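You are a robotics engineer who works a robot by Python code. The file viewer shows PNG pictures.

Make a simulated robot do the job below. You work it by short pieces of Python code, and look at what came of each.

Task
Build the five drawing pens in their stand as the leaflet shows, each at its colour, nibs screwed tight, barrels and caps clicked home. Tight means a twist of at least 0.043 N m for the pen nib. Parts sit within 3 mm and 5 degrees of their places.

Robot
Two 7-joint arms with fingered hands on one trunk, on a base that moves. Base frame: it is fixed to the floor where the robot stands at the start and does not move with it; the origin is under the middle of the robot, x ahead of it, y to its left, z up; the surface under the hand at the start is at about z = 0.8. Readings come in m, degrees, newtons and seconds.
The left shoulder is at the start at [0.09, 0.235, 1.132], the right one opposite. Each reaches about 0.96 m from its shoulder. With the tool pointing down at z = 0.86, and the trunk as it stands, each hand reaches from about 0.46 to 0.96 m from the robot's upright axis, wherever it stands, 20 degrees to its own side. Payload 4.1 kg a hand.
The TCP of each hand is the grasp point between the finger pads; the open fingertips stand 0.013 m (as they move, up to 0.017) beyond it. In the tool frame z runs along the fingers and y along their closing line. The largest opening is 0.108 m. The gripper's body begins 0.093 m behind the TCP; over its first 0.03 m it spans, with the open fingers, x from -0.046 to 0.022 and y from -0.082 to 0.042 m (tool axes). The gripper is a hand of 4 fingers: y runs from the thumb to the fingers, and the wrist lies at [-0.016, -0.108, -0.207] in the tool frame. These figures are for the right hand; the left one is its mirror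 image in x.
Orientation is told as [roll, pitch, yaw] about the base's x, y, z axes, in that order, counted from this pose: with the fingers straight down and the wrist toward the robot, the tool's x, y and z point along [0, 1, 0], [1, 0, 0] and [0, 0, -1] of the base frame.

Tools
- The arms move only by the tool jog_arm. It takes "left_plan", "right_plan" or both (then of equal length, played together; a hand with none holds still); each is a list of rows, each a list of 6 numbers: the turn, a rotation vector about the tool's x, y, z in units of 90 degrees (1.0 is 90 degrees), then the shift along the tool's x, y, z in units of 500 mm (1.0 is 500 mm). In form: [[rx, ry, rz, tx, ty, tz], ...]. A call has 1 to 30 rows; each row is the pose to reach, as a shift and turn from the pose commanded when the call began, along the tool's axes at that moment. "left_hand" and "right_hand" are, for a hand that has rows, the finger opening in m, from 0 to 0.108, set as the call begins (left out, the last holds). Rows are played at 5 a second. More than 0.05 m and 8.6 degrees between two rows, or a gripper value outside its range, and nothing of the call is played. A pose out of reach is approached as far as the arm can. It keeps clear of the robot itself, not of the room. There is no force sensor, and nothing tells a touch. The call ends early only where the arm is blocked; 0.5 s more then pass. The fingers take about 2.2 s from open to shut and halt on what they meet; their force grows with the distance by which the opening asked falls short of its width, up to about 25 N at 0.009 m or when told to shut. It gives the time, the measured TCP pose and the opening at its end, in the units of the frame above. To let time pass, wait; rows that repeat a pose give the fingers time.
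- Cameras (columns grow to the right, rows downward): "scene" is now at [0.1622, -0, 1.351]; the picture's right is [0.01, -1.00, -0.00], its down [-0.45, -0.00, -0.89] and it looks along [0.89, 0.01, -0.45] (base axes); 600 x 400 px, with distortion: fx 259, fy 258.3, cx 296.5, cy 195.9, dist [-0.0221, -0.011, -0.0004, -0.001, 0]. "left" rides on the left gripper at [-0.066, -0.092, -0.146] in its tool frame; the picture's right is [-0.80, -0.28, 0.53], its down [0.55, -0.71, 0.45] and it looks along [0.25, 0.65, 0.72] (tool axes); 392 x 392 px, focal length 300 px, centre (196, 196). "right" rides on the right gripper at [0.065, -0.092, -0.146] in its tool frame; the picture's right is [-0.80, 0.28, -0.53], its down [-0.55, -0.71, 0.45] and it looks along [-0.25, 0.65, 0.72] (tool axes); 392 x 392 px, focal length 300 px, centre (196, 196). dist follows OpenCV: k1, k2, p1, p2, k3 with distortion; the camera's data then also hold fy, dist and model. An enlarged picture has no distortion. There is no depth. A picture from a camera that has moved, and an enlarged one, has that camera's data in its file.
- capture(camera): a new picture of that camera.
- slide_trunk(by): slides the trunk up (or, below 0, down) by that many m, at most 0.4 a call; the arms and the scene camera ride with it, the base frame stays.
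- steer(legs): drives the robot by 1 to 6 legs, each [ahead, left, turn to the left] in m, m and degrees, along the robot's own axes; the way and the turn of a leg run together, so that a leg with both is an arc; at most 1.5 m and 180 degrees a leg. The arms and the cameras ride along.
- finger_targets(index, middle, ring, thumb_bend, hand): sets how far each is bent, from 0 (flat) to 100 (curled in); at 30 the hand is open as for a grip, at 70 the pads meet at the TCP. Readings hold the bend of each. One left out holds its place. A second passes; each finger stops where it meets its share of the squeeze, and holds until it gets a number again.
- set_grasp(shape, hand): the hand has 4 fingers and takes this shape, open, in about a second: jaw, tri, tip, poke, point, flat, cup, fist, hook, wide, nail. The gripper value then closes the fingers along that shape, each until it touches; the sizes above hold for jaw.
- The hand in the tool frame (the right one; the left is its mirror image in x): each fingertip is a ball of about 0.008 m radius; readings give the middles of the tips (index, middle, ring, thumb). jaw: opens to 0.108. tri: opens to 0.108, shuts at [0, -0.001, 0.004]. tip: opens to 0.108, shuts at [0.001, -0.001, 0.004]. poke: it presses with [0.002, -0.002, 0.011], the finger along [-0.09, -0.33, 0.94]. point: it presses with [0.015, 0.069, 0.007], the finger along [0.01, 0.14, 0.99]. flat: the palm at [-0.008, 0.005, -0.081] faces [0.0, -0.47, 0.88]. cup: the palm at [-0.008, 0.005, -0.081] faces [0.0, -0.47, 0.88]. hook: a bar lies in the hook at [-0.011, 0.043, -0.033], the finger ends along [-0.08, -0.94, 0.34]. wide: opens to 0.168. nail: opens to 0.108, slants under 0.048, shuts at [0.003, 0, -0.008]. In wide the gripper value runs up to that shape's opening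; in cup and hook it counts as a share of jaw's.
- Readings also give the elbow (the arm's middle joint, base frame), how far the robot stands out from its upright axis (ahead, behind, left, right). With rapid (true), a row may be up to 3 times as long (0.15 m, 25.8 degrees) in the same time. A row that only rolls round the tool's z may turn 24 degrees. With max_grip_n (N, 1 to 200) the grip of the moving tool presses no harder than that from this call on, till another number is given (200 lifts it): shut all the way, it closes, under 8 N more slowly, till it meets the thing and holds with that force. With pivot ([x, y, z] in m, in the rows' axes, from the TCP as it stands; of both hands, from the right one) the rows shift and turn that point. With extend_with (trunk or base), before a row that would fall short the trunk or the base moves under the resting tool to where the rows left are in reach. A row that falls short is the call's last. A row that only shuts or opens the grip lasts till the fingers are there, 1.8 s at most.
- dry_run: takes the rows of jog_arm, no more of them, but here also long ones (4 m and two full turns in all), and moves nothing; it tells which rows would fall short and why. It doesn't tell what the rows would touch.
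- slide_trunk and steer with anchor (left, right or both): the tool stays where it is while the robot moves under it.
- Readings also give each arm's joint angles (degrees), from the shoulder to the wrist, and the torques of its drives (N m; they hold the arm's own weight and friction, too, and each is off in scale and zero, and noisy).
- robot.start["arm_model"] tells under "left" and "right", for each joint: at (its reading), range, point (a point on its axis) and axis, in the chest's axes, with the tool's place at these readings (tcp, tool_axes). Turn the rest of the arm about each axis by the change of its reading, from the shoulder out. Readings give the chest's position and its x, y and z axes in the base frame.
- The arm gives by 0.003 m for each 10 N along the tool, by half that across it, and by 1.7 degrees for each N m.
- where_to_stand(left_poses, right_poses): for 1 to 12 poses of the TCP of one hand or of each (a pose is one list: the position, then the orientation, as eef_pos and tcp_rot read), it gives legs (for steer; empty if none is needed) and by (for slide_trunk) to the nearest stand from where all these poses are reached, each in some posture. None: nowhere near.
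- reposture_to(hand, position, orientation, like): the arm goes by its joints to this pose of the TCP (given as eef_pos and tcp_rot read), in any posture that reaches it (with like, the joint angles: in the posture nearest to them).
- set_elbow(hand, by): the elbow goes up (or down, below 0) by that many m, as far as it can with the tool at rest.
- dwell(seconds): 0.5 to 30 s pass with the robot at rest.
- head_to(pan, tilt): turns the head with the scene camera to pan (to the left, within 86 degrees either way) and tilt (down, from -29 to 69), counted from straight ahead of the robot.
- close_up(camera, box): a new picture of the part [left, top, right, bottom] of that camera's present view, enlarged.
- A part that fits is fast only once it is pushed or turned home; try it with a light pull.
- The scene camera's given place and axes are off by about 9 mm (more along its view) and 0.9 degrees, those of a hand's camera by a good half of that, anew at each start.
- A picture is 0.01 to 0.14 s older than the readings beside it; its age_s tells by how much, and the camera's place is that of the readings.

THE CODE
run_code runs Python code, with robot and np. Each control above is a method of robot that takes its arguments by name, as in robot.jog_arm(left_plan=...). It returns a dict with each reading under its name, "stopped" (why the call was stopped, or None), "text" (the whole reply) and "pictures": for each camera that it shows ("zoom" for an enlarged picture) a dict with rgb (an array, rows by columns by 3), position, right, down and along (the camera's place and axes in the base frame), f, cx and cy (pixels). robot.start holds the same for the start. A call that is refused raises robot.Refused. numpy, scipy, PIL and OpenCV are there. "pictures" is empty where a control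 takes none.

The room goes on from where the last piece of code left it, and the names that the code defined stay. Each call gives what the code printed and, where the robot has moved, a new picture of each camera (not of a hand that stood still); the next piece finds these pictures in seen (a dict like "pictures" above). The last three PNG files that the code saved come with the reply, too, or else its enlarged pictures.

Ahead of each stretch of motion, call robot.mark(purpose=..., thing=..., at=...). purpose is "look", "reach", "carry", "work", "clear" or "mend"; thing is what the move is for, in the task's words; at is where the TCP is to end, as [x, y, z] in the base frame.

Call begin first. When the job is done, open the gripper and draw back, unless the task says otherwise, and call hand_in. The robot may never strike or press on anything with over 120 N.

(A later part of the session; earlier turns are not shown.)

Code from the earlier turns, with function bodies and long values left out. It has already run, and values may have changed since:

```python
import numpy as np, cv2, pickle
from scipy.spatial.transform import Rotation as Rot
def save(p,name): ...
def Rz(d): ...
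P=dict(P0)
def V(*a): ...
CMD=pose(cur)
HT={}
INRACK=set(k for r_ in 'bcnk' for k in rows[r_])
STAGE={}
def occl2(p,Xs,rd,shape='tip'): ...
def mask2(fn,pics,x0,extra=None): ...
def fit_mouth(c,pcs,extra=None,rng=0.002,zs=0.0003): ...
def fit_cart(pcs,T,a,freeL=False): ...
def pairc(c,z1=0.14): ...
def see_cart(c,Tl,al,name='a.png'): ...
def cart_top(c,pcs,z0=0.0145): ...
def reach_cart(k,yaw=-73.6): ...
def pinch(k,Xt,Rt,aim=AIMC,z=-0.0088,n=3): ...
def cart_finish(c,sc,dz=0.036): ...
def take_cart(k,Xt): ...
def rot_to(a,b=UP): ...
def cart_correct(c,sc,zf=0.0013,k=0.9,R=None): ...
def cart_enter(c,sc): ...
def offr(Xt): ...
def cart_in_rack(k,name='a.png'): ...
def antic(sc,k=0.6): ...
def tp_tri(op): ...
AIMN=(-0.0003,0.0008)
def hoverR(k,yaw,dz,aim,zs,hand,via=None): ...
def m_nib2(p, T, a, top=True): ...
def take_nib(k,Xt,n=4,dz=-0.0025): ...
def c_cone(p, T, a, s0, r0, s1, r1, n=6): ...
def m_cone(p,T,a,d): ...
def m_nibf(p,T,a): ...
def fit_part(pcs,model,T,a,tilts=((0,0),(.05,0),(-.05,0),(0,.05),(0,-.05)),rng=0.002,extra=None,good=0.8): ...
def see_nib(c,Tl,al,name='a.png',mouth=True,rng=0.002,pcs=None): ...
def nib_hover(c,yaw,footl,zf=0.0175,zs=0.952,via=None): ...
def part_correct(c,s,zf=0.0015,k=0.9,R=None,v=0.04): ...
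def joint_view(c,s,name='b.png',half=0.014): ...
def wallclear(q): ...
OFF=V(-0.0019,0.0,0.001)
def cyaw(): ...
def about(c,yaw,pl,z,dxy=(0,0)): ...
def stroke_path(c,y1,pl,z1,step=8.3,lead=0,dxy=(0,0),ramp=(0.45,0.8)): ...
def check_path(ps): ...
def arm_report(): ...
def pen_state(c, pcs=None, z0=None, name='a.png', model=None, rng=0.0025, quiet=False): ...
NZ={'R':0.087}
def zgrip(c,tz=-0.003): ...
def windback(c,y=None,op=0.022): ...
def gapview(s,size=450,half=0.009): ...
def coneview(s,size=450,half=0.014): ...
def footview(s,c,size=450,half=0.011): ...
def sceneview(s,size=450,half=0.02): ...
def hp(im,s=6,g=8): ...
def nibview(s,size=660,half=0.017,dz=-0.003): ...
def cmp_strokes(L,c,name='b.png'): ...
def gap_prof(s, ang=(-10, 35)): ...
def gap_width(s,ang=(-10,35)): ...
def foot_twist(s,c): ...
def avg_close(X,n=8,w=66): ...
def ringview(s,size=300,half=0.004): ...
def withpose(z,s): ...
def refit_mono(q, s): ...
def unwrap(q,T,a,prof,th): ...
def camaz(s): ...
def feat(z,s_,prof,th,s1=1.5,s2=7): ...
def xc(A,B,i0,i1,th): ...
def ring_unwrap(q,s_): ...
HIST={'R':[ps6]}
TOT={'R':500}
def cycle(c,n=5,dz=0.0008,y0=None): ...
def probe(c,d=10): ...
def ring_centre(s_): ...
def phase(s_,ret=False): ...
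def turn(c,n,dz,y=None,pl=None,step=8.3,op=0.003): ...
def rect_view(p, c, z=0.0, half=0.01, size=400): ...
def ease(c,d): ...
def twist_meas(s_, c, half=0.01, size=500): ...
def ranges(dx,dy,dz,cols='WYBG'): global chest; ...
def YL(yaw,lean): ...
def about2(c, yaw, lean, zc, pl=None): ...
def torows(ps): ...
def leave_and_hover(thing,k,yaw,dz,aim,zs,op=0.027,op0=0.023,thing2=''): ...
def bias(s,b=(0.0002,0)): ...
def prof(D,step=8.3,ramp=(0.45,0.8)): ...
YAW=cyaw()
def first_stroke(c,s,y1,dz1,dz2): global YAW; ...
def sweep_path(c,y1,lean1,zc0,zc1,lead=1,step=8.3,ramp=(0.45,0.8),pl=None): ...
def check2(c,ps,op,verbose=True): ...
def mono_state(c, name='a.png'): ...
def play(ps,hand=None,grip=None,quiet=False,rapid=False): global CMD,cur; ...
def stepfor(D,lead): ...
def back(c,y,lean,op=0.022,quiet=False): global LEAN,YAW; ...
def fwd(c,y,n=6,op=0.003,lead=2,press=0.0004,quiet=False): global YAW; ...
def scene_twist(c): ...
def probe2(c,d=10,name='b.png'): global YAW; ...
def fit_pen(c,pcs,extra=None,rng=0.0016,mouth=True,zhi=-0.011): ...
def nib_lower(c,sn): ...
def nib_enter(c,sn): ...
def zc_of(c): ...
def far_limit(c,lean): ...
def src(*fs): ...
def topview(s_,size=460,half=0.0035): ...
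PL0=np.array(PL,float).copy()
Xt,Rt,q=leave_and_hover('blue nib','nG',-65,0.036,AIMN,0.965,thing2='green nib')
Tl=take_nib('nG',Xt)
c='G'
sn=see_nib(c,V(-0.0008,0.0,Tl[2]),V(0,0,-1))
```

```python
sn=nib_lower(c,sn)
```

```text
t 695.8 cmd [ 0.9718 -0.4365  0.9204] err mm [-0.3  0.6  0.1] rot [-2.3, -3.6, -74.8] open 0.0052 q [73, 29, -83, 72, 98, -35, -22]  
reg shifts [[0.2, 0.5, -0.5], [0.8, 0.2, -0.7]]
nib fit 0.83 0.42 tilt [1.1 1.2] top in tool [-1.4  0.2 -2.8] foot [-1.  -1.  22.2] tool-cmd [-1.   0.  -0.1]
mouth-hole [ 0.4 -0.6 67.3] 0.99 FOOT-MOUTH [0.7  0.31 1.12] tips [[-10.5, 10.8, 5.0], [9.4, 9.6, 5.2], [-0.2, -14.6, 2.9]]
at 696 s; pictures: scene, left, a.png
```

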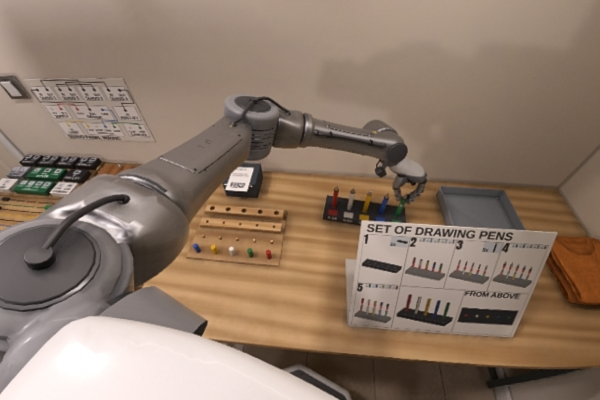

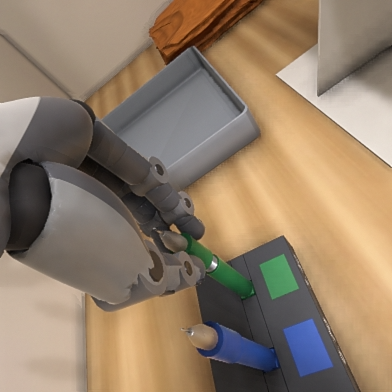

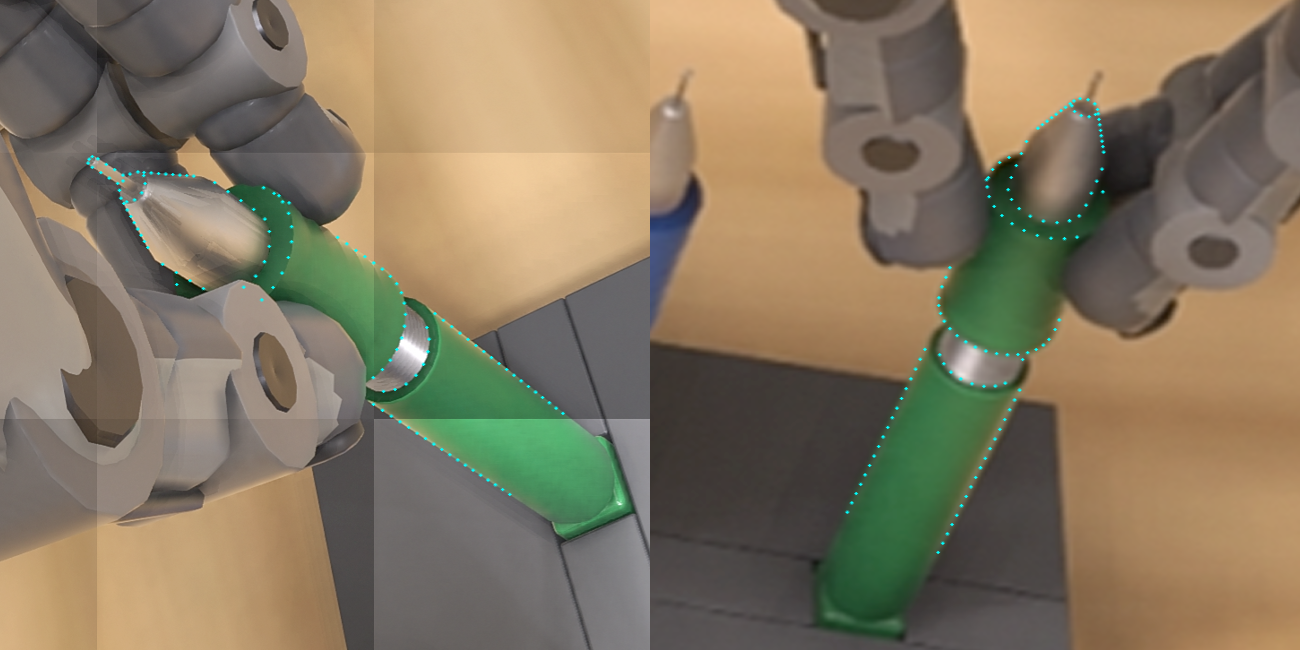

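```python
sn=nib_enter(c,sn)
NZ[c]=0.0863
for ln in (0,8,12,14,16,20,24): print(ln,far_limit(c,ln))
```

```text
t 697.3 cmd [ 0.9714 -0.4367  0.9166] err mm [-0.7  0.4 -0.1] rot [-2.3, -3.6, -74.8] open 0.0055 q [72, 29, -82, 72, 98, -35, -22]  
reg shifts [[0.2, 0.8, -0.9], [0.8, 0.2, -0.7]]
nib fit 0.83 0.38 tilt [3.2 0.2] top in tool [-0.9  0.6 -2.7] foot [-1.3 -1.3 22.2] tool-cmd [-0.5 -0.3  0.9]
mouth-hole [ 0.5 -0.9 67.3] 0.84 FOOT-MOUTH [ 0.38  0.09 -1.75] tips [[-10.5, 10.8, 5.0], [10.4, 8.9, 3.9], [-0.2, -14.6, 2.9]]
slid up -0.1
0 [(-90, 59), (-105, 42)]
8 [(-90, 56), (-105, 44)]
12 [(-90, 54), (-105, 44), (-120, 20)]
14 [(-90, 53), (-105, 43), (-120, 26)]
16 [(-90, 52), (-105, 43), (-120, 30)]
20 [(-90, 48), (-105, 42), (-120, 34)]
24 [(-90, 44), (-105, 40), (-120, 36), (-135, 32), (-150, 31), (-165, 31), (-180, 33), (-195, 37), (-210, 41)]
at 697 s; pictures: scene, a.png
```

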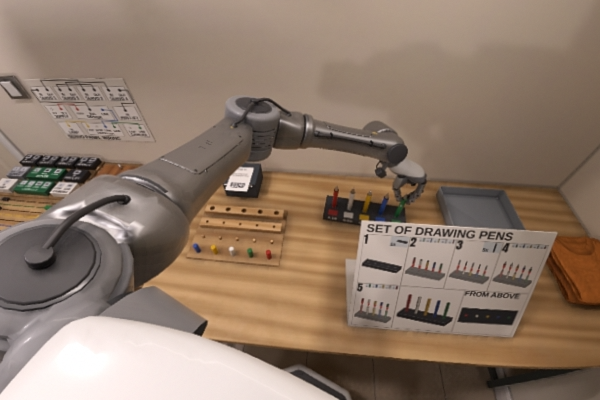

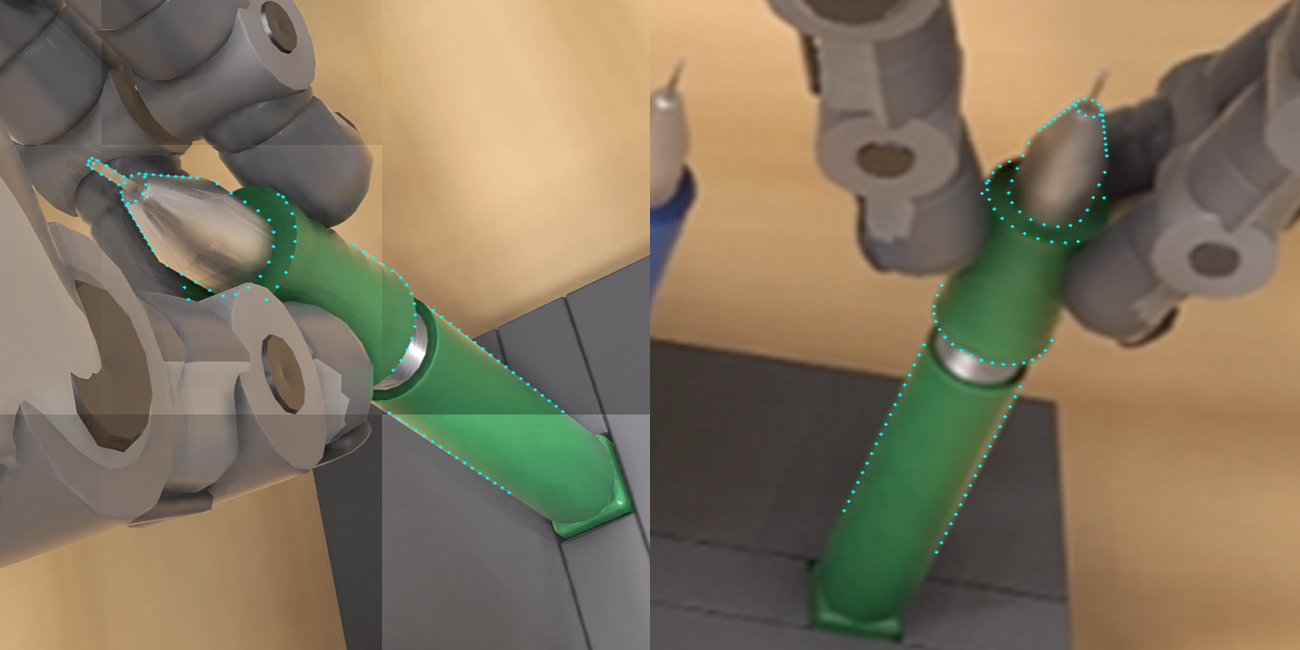

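```python
def first_stroke2(c,s,y1,dz1,dz2,k=0.65):
    global YAW
    X,R=CMD;G=s['T']-s['a']*0.007;pl=s['Rt'].T@(G-s['Xt']);fl=s['Rt'].T@(s['foot']-s['Xt']);y0=cyaw()
    rv=Rot.from_matrix(rot_to(s['a'])).as_rotvec()*k;f0=X+R@fl;ps=[]
    for f,g in ((0.25,0.6),(0.55,1),(0.85,1)):
        Ri=Rot.from_rotvec(rv*g).as_matrix()@R;ps.append((f0-V(0,0,dz1*f)-Ri@fl,Ri))
    R=Ri;X=f0-R@fl;g0=X+OFF+R@pl;u=prof(y0-y1)
    for i,f in enumerate(u):
        Ri=Rz((y1-y0)*f)@R;g=g0+(P['h'+c]-g0)*min(1,(i+1)/4);g[2]=g0[2]-dz1-dz2*f;ps.append((g-Ri@pl-OFF,Ri))
    check_path(ps);play(ps);arm_report();YAW=y1;TOT[c]=y0-y1
robot.mark(purpose='work',thing='green nib',at=[float(v) for v in CMD[0]-V(0,0,0.004)])
first_stroke2(c,sn,-100,0.0037,0.0012)
LEAN=0.0;NZ[c]=0.0863;HIST[c]=[pen_state(c)];NZ[c]=0.0863
```

```text
t 699.4 cmd [ 0.971  -0.4368  0.9117] err mm [0.3 0.  1.1] rot [-0.6, -4.5, -100.4] open 0.0055 q [71, 19, -68, 48, 113, -60, -68]  
  leaflet 151 wall 83 tq [26.53, 6.84, 4.41, 1.56, -0.07, 0.25, 0.26]
reg shifts [[1.0, 0.4, -1.1], [0.8, 0.2, -0.7]]
G lean at mouth [ 1.4 -0.3] TOP 86.87 fit 0.84 0.52 | axis in tool [-1. -0.] top z in tool -3.2 tool-cmd [-0.3 -0.3  1.6] tips [[-10.2, 10.1, 5.4], [10.4, 8.9, 3.9], [-0.2, -14.6, 2.9]]
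at 699 s; pictures: scene, left, a.png
```

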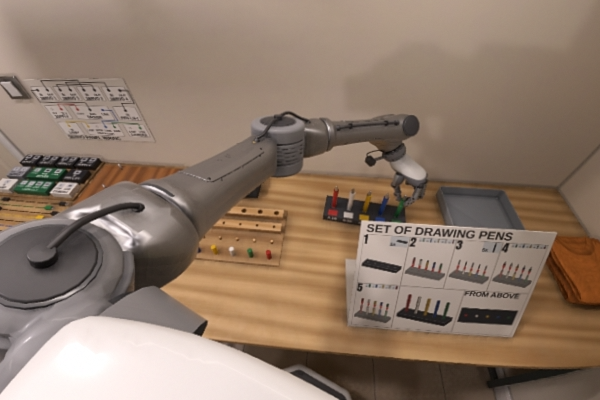

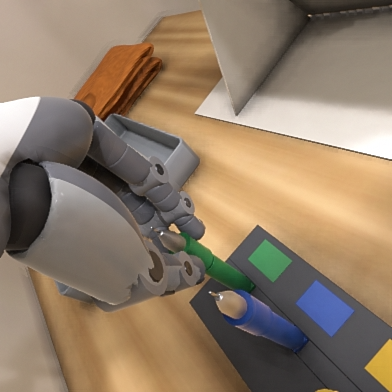

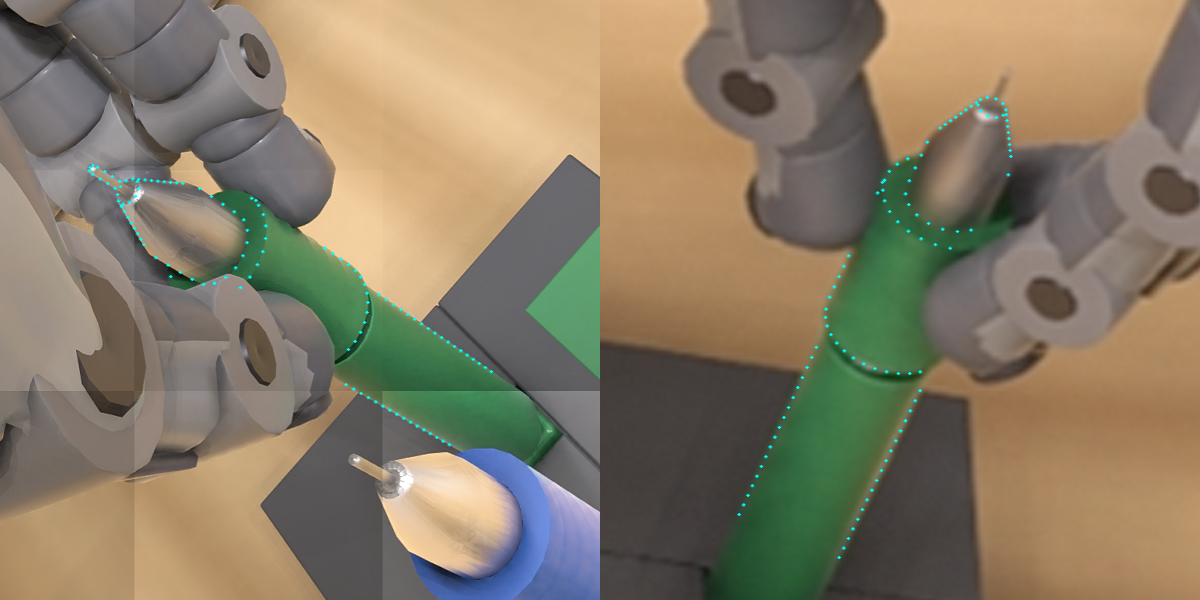

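```python
for ln in (0,8,12,14):
    for y in (20,35,45,55):
        st_=stepfor(abs(y-YAW),1);ps=sweep_path(c,y,ln,zc_of(c),zc_of(c),lead=1,step=st_)
        print(ln,y,end=' ')
        try: check2(c,ps,0.022,True)
        except AssertionError as e: print('   no',str(e)[:150])
```

```text
0 20   plan: rows 17 leaflet -24 wall 81 room 5.7 q end [60, 12, -71, 72, 24, -87, 98]
   no 
0 35   plan: rows 19 leaflet -24 wall 81 room 5.8 q end [63, 8, -72, 65, 27, -93, 109]
   no 
0 45   plan: rows 20 leaflet -24 wall 81 room 4.0 q end [65, 5, -72, 59, 31, -97, 117]
   no 
0 55   plan: rows 22 leaflet -24 wall 81 room -0.0 q end [68, 1, -73, 52, 36, -99, 124]
   no 
8 20   plan: rows 17 leaflet 8 wall 81 room 7.4 q end [66, 15, -76, 71, 40, -82, 98]
   no 
8 35   plan: rows 19 leaflet 7 wall 81 room 7.4 q end [68, 12, -77, 66, 43, -88, 111]
   no 
8 45   plan: rows 20 leaflet 7 wall 81 room 3.3 q end [70, 9, -78, 62, 47, -91, 119]
   no 
8 55   plan: rows 22 leaflet 7 wall 81 room -3.5 q end [72, 7, -79, 57, 51, -93, 127]
   no 
12 20   plan: rows 17 leaflet 24 wall 81 room 8.0 q end [69, 15, -77, 69, 46, -80, 97]
12 35   plan: rows 19 leaflet 23 wall 81 room 8.1 q end [70, 13, -79, 65, 49, -85, 110]
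12 45   plan: rows 20 leaflet 23 wall 81 room 2.9 q end [71, 11, -79, 62, 52, -88, 118]
   no 
12 55   plan: rows 22 leaflet 23 wall 81 room -3.4 q end [73, 9, -80, 58, 56, -90, 126]
   no 
14 20   plan: rows 17 leaflet 33 wall 81 room 8.3 q end [70, 16, -78, 68, 50, -79, 96]
14 35   plan: rows 19 leaflet 31 wall 81 room 8.3 q end [71, 13, -79, 65, 52, -84, 109]
14 45   plan: rows 20 leaflet 31 wall 81 room 3.0 q end [72, 12, -80, 62, 55, -86, 118]
   no 
14 55   plan: rows 22 leaflet 31 wall 81 room -3.2 q end [73, 10, -81, 58, 58, -89, 126]
   no
at 699 s; pictures: scene
```

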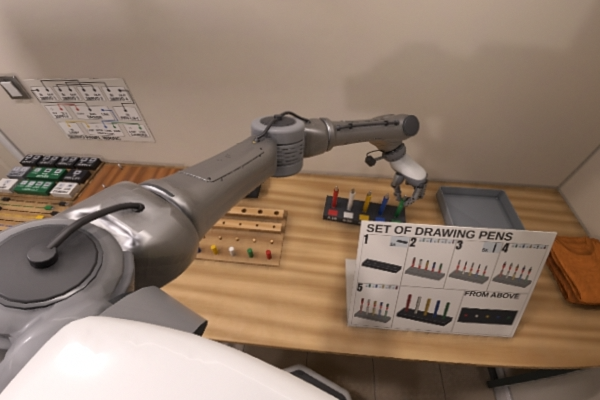

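```python
back(c,35,15); fwd(c,-103); s=mono_state(c); scene_twist(c)
_nz=NZ[c]; pen_state(c,name='b.png'); NZ[c]=_nz; print(_nz)
```

```text
plan: rows 19 leaflet 35 wall 81 room 8.4 q end [71, 13, -79, 64, 54, -83, 109]
t 704.6 cmd [ 0.9698 -0.436   0.9107] err mm [-1.7  0.3  0.7] rot [0.0, 15.3, 34.8] open 0.0213 q [82, 16, -98, 68, 69, -72, 117]  
  leaflet 34 wall 165 tq [26.03, 6.8, 5.25, -2.15, -1.08, -0.19, 0.35]
  plan: rows 21 leaflet 36 wall 114 room 8.9 q end [75, 11, -72, 45, 96, -67, -57]
t 709.9 cmd [ 0.9705 -0.4377  0.91  ] err mm [-1.  -0.1  0.3] rot [-0.1, 14.8, -103.1] open 0.0083 q [78, 13, -80, 47, 104, -62, -56]  
  leaflet 135 wall 117 tq [26.83, 6.02, 4.52, -0.4, -0.49, -0.02, 0.33]
G t 709.9 total 163 lean at mouth [-0.1 -0.8] fit 0.63 reg [-0.4 -0.2 -0.3] | axis in tool [-1.5  1.2] grip under top 9.2 tips [[-9.6, 12.2, 3.9], [9.9, 9.7, 4.0], [-0.4, -13.7, 2.4]] phase (18.9, 1.0) twist [(1, 0.89, 2.0)]
   scene: stand shift [ 1.   0.3 -0.6] twist -1.25
reg shifts [[-0.4, -0.2, -0.3], [0.9, 0.2, -0.7]]
G lean at mouth [-0.3 -0.5] TOP 86.87 fit 0.82 0.5 | axis in tool [-1.8  1. ] top z in tool -6.0 tool-cmd [-1.1 -0.3  0.3] tips [[-9.6, 12.2, 3.9], [9.9, 9.7, 4.0], [-0.4, -13.7, 2.4]]
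0.08599333333333334
at 710 s; pictures: scene, left, a.png, b.png
```

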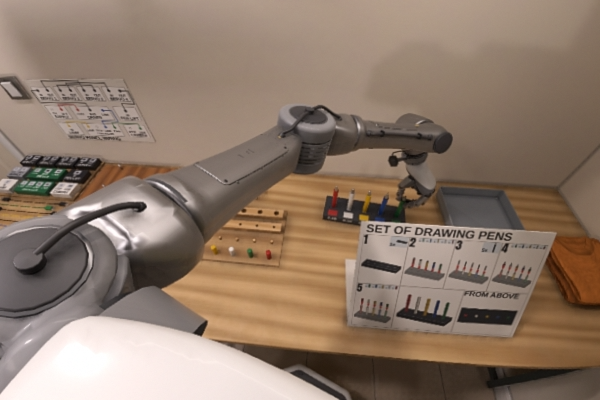

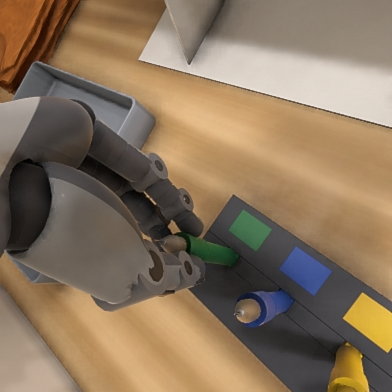

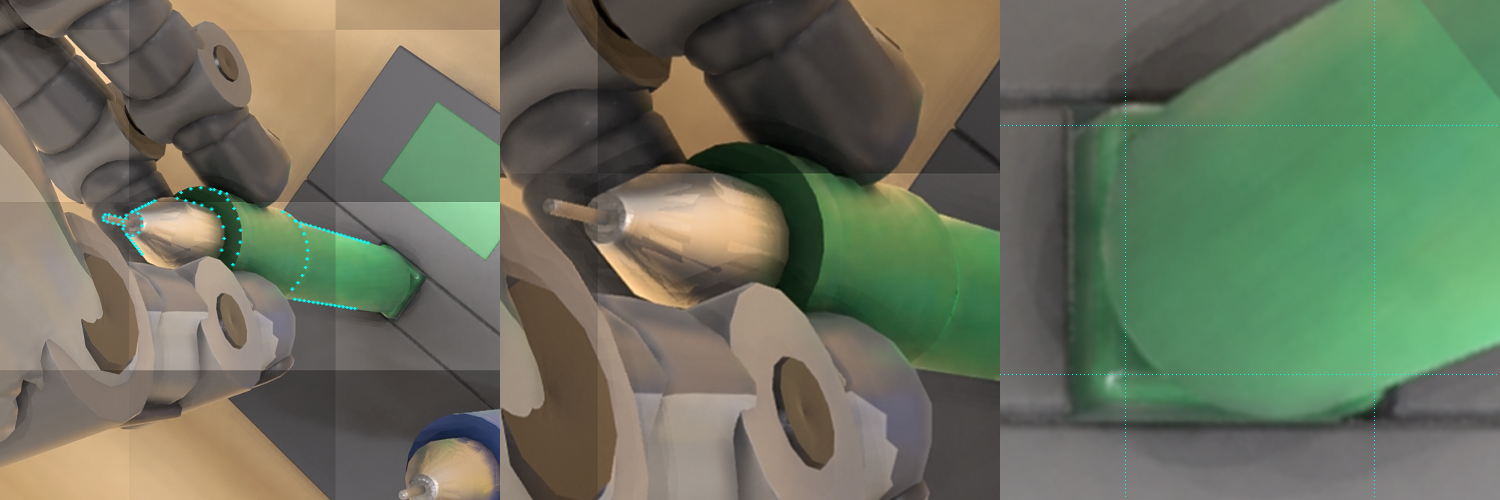

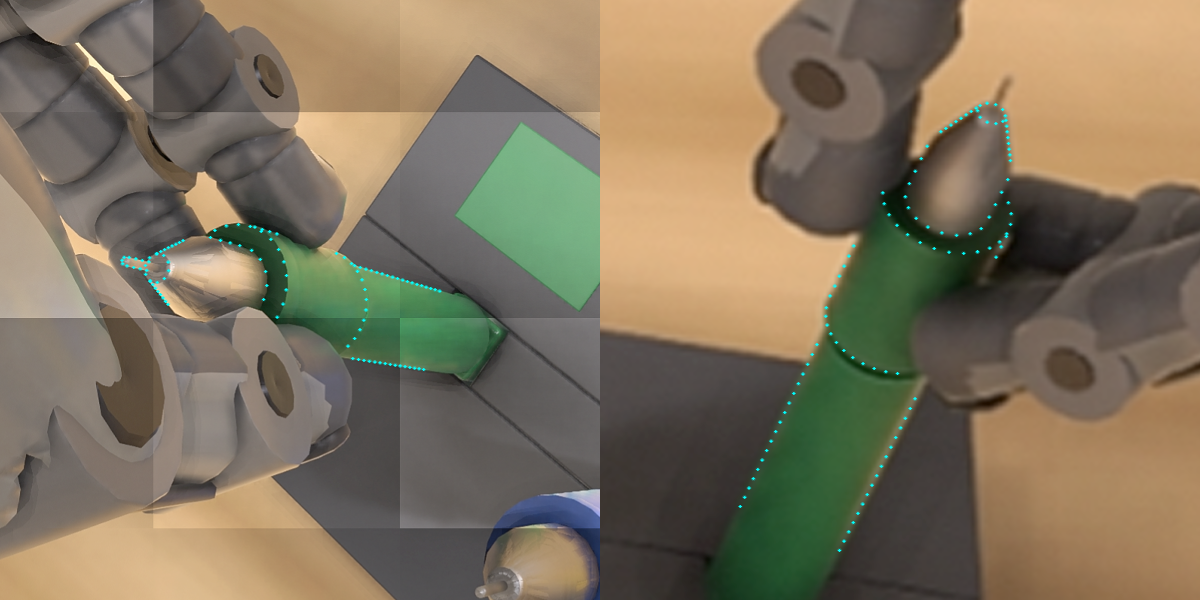

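```python
for i in range(2): back(c,35,15,quiet=True); fwd(c,-103,quiet=True)
s=mono_state(c); scene_twist(c)
_nz=NZ[c]; pen_state(c,name='b.png'); NZ[c]=_nz; print(_nz)
```

```text
G t 731.0 total 439 lean at mouth [ 1.4 -0.4] fit 0.6 reg [-0.1 -0.2 -0.5] | axis in tool [-0.8  0.9] grip under top 9.3 tips [[-10.2, 11.9, 4.7], [10.7, 9.9, 2.8], [0.0, -13.7, 2.8]] phase (5.9, 1.0) twist [(1, 0.9, 3.75)]
   scene: stand shift [ 0.9  0.3 -0.6] twist 2.25
reg shifts [[-0.1, -0.2, -0.5], [1.0, 0.3, -0.6]]
G lean at mouth [ 1.2 -0.2] TOP 85.82 fit 0.79 0.54 | axis in tool [-1.   0.8] top z in tool -5.6 tool-cmd [-0.3 -0.   0.2] tips [[-10.2, 11.9, 4.7], [10.7, 9.9, 2.8], [0.0, -13.7, 2.8]]
0.08538000000000001
at 731 s; pictures: scene, a.png, b.png
```

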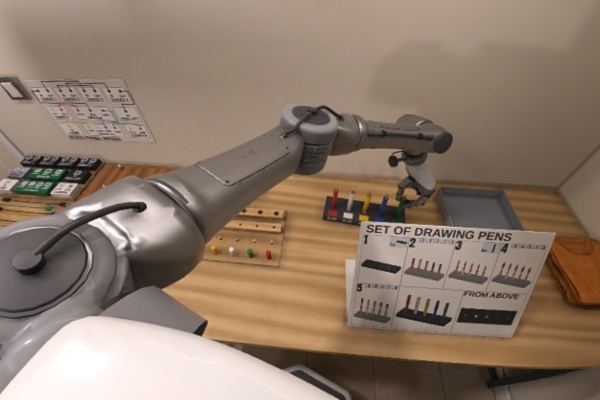

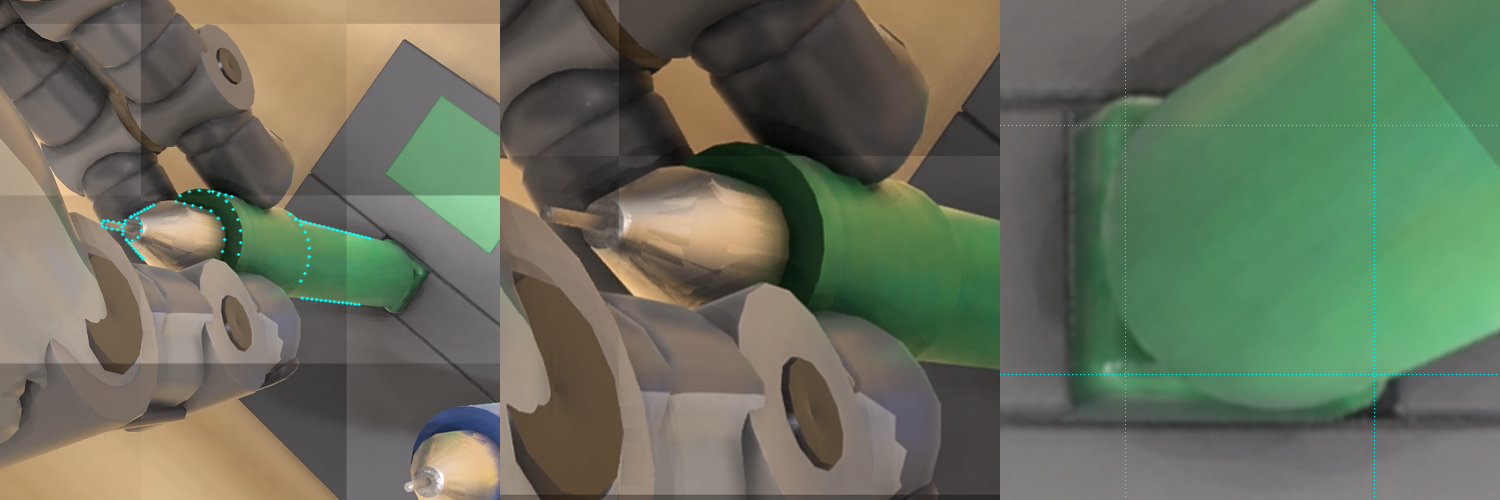

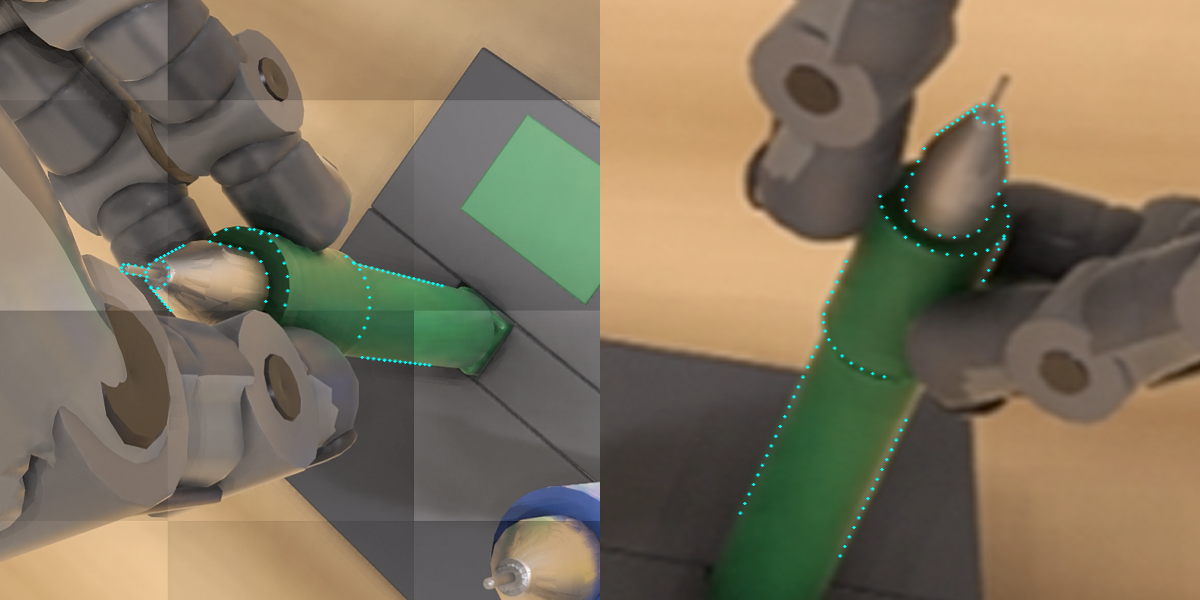

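```python
for i in range(4):
    back(c,35,15,quiet=True); fwd(c,-103,quiet=True)
    if i in (1,3): s=mono_state(c)
scene_twist(c)
_nz=NZ[c]; pen_state(c,name='b.png'); NZ[c]=_nz; print(_nz)
save(np.hstack([topview(s_) for s_ in HIST[c][-3:]]),'c.png')
```

```text
G t 753.0 total 715 lean at mouth [ 1.1 -0.4] fit 0.5 reg [ 0.6  0.  -1.3] | axis in tool [-1.3  0.8] grip under top 7.9 tips [[-9.0, 11.8, 4.2], [10.2, 8.8, 2.8], [0.7, -13.7, 2.7]] phase (2.9, 2.4) twist [(1, 0.9, 3.75)]
G t 774.5 total 991 lean at mouth [ 2.3 -0.4] fit 0.54 reg [ 0.3  0.1 -0.3] | axis in tool [-0.3  0.8] grip under top 8.6 tips [[-10.1, 11.1, 3.6], [9.8, 11.0, 2.8], [0.0, -14.1, 3.0]] phase (16.3, 2.1) twist [(1, 0.9, 2.0)]
   scene: stand shift [ 0.9  0.3 -0.6] twist 1.25
reg shifts [[0.3, 0.1, -0.3], [0.8, 0.2, -0.7]]
G lean at mouth [ 2.2 -0.2] TOP 84.49 fit 0.78 0.5 | axis in tool [-0.4  0.8] top z in tool -4.8 tool-cmd [0.2 0.1 1. ] tips [[-10.1, 11.1, 3.6], [9.8, 11.0, 2.8], [0.0, -14.1, 3.0]]
0.08415333333333336
at 774 s; pictures: scene, a.png, b.png, c.png
```

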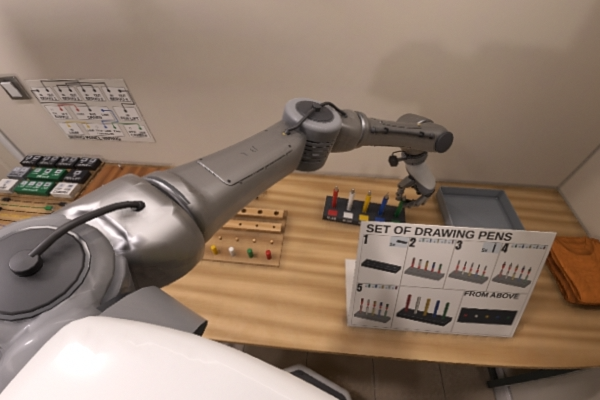

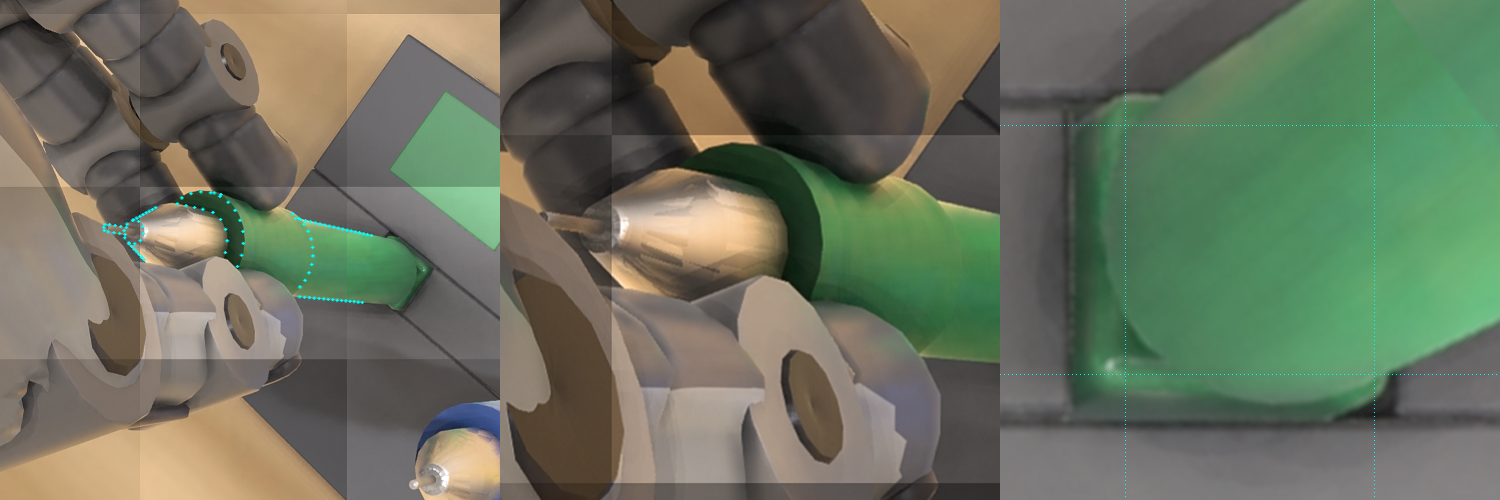

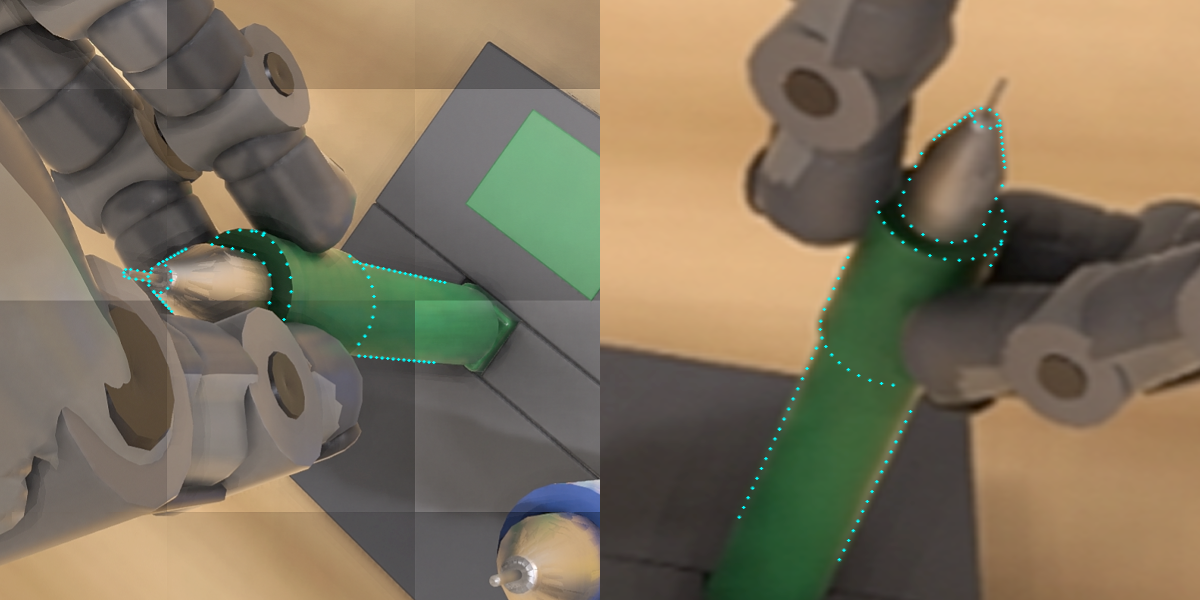

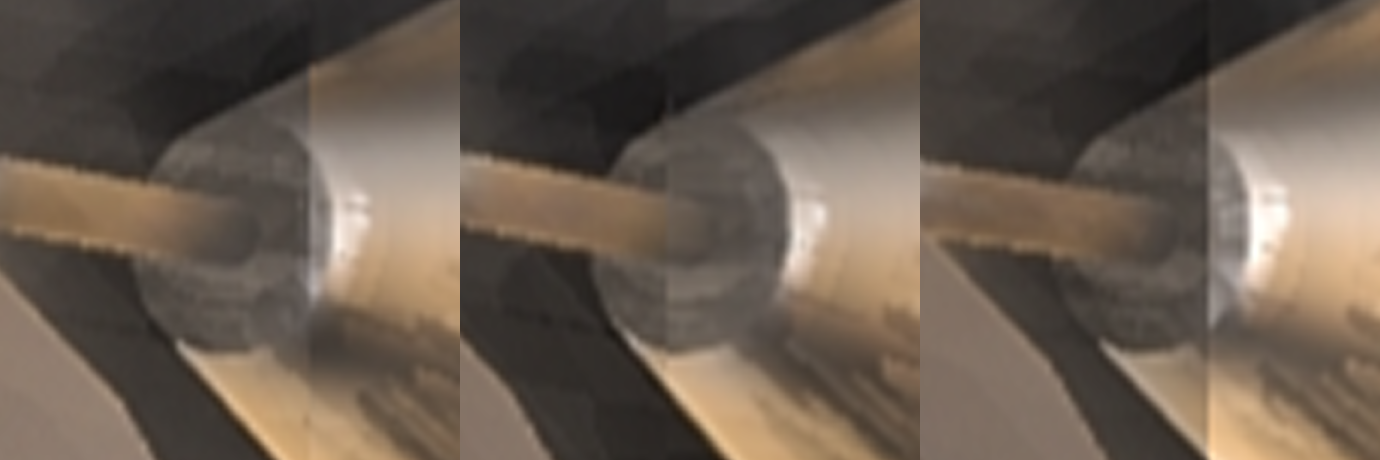

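```python
back(c,35,15,quiet=True); fwd(c,-103,quiet=True); s=mono_state(c)
PL=PL0+np.array([0.0012,0.0])
back(c,-30,15,quiet=True); fwd(c,-92,n=9,op=0.0,quiet=True); s=mono_state(c)
probe2(c,11)
save(np.hstack([topview(s_) for s_ in HIST[c][-3:]]),'c.png')
```

```text
G t 785.1 total 1129 lean at mouth [-0.3  0.2] fit 0.65 reg [-0.9 -0.2 -1. ] | axis in tool [-2.9  1.2] grip under top 8.8 tips [[-9.3, 13.6, 4.1], [10.1, 9.5, 2.8], [0.1, -14.3, 2.3]] phase (4.9, 1.8) twist [(1, 0.9, 5.25)]
G t 792.4 total 1191 lean at mouth [-0.3 -0. ] fit 0.61 reg [ 0.1 -0.6  0.2] | axis in tool [-1.4  0.6] grip under top 9.7 tips [[-9.9, 11.1, 5.8], [10.2, 8.4, 2.8], [-0.3, -14.6, 2.7]] phase (14.4, 2.0) twist [(1, 0.78, 7.75), (2, 0.62, 6.5)]
G t 793.5 total 1202 lean at mouth [-0.7 -0.1] fit 0.58 reg [0.7 0.3 0.3] | axis in tool [-1.8  0.5] grip under top 9.7 tips [[-10.1, 12.0, 5.4], [10.2, 7.9, 2.9], [-0.3, -14.6, 2.7]] phase (6.8, 2.2) twist [(1, 0.89, 8.0)]
   PROBE hand 11, nib 7.6  (phase (14.4, 2.0)->(6.8, 2.2))
at 793 s; pictures: scene, left, a.png, b.png, c.png
```

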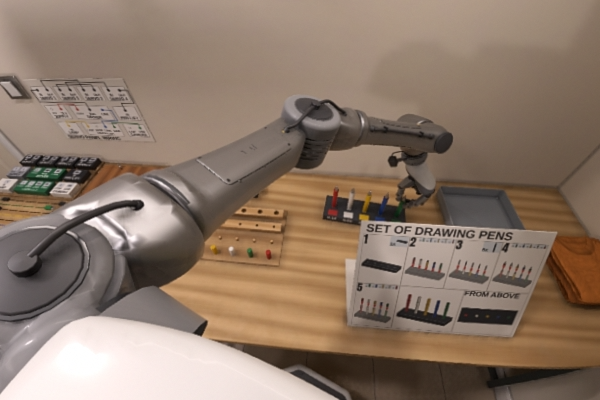

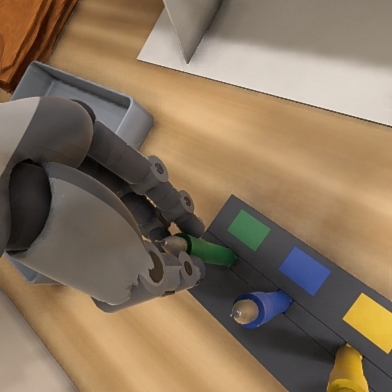

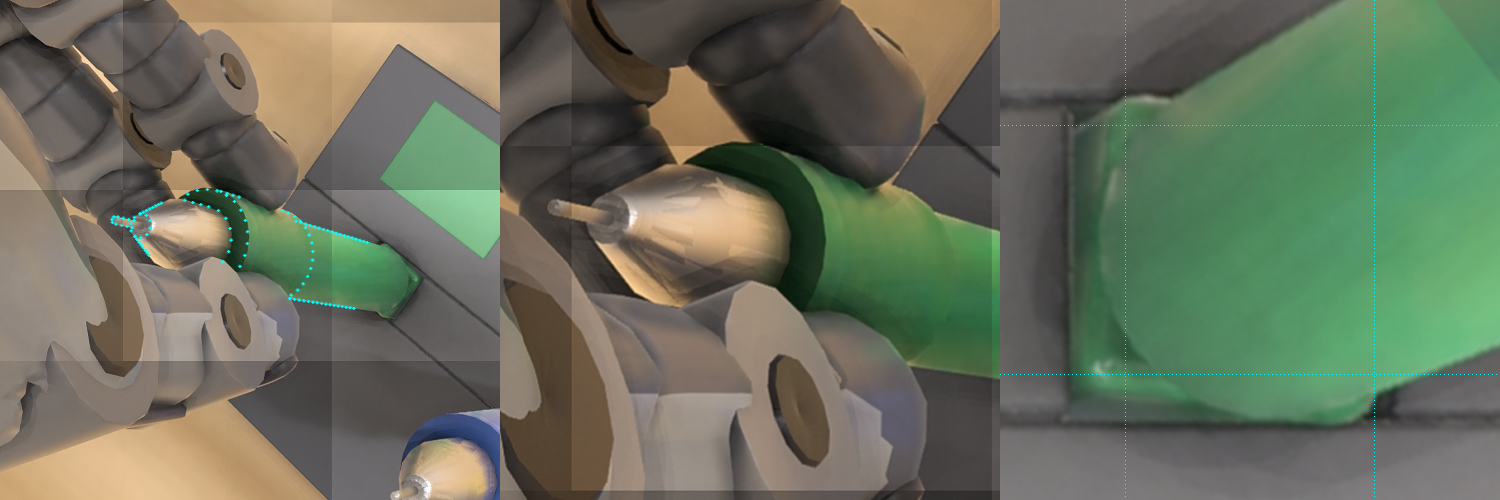

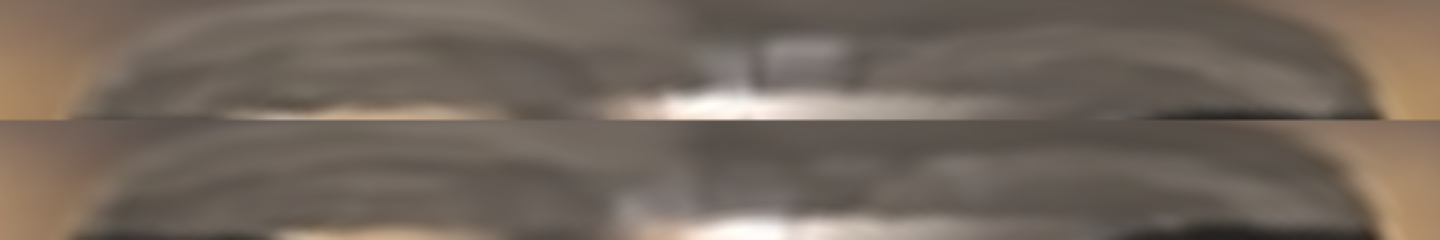

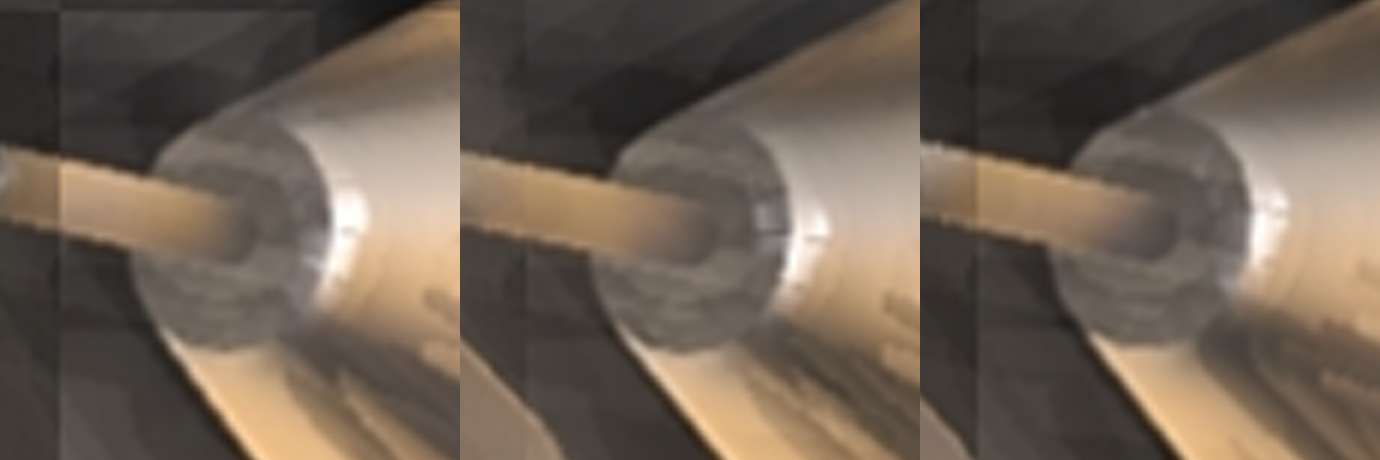

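```python
PL=PL0.copy()
probe2(c,-21)
save(np.hstack([topview(s_) for s_ in HIST[c][-3:]]),'c.png')
scene_twist(c)
STAGE[c]='n';HT[c]=0.105;print(YAW,LEAN)
_nz=NZ[c]; pen_state(c,name='b.png'); NZ[c]=_nz
```

```text
G t 795.6 total 1181 lean at mouth [ 0.3 -0.3] fit 0.67 reg [ 1.   0.  -0.5] | axis in tool [-1.2  0.8] grip under top 9.3 tips [[-9.9, 10.8, 5.1], [8.9, 10.2, 3.7], [-0.3, -13.3, 3.2]] phase (15.4, 1.5) twist [(1, 0.67, 5.75), (2, 0.74, 5.25)]
   PROBE hand -21, nib 13.9  (phase (6.8, 2.2)->(15.4, 1.5))
   scene: stand shift [ 1.   0.2 -0.6] twist 3.0
-82 15
reg shifts [[1.0, 0.0, -0.5], [0.9, 0.1, -0.7]]
G lean at mouth [ 0.1 -0.1] TOP 84.32 fit 0.79 0.57 | axis in tool [-1.4  0.7] top z in tool -5.6 tool-cmd [-1.2  0.2  0.4] tips [[-9.9, 10.8, 5.1], [8.9, 10.2, 3.7], [-0.3, -13.3, 3.2]]
at 796 s; pictures: scene, left, a.png, c.png, b.png
```

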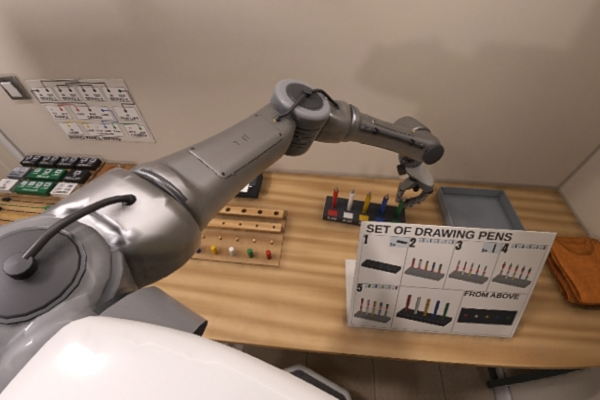

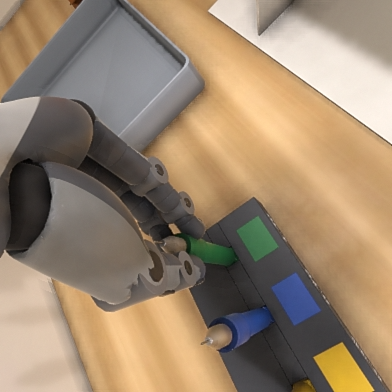

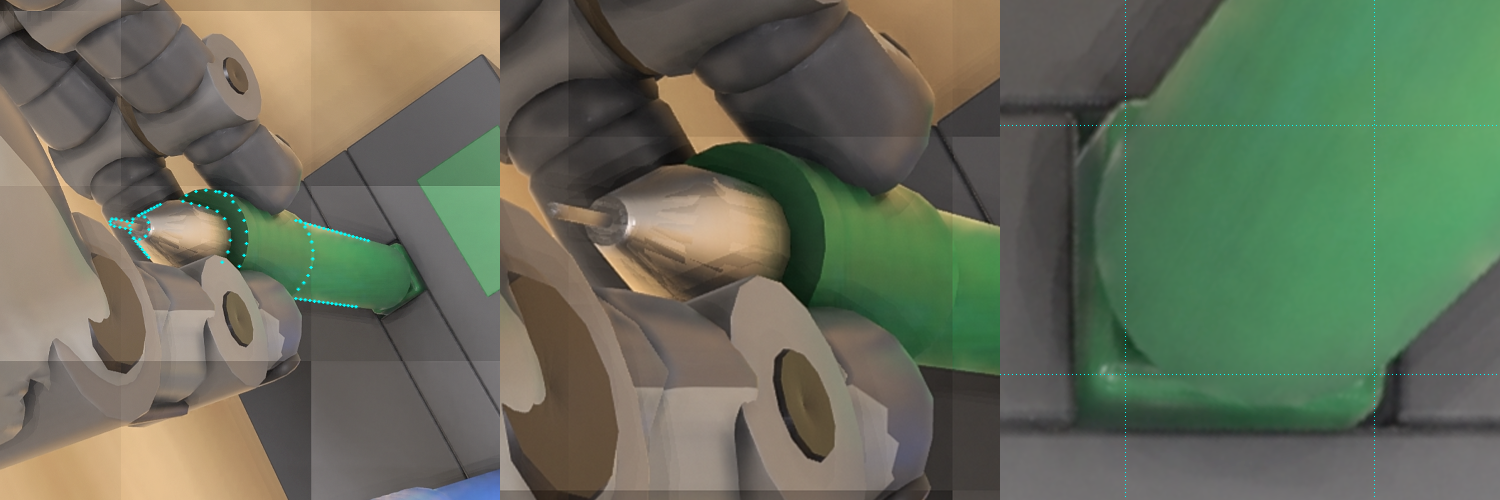

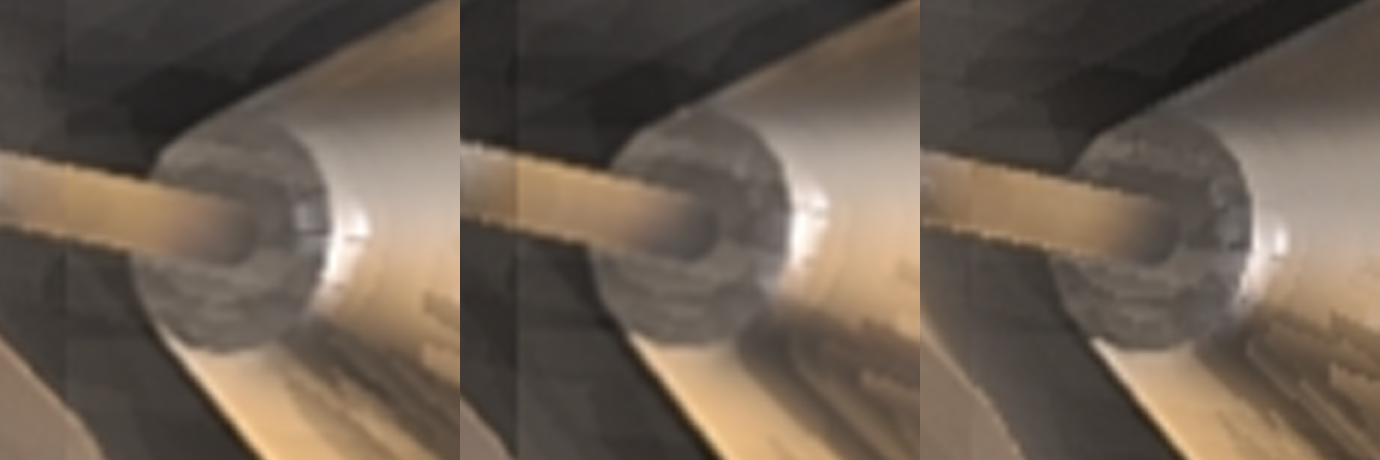

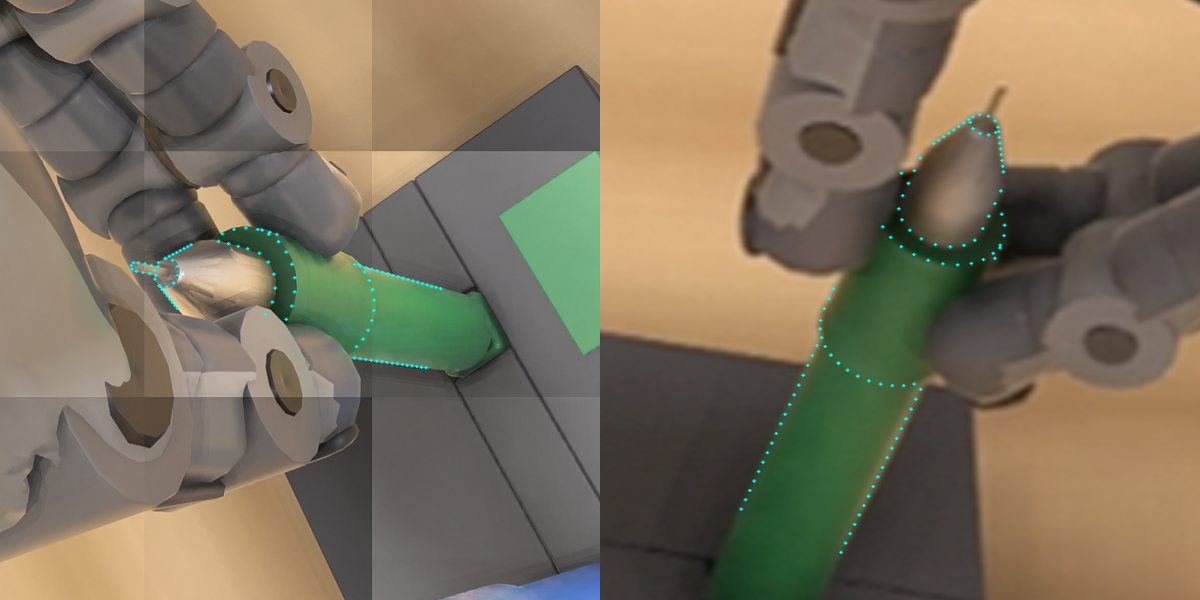

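```python
probe2(c,-6)
save(np.hstack([topview(s_) for s_ in HIST[c][-3:]]),'c.png')
scene_twist(c)
```

```text
G t 796.5 total 1175 lean at mouth [ 0.9 -0.3] fit 0.62 reg [-0.4 -0.5 -1.5] | axis in tool [-1.2  0.7] grip under top 9.1 tips [[-9.9, 10.8, 5.1], [8.9, 10.2, 3.7], [-0.3, -13.3, 3.2]] phase (14.8, 1.4) twist [(1, 0.59, 3.0), (2, 0.8, 2.5)]
   PROBE hand -6, nib 0.6  (phase (15.4, 1.5)->(14.8, 1.4))
   scene: stand shift [ 1.   0.2 -0.6] twist 0.0
at 797 s; pictures: scene, left, a.png, b.png, c.png
```

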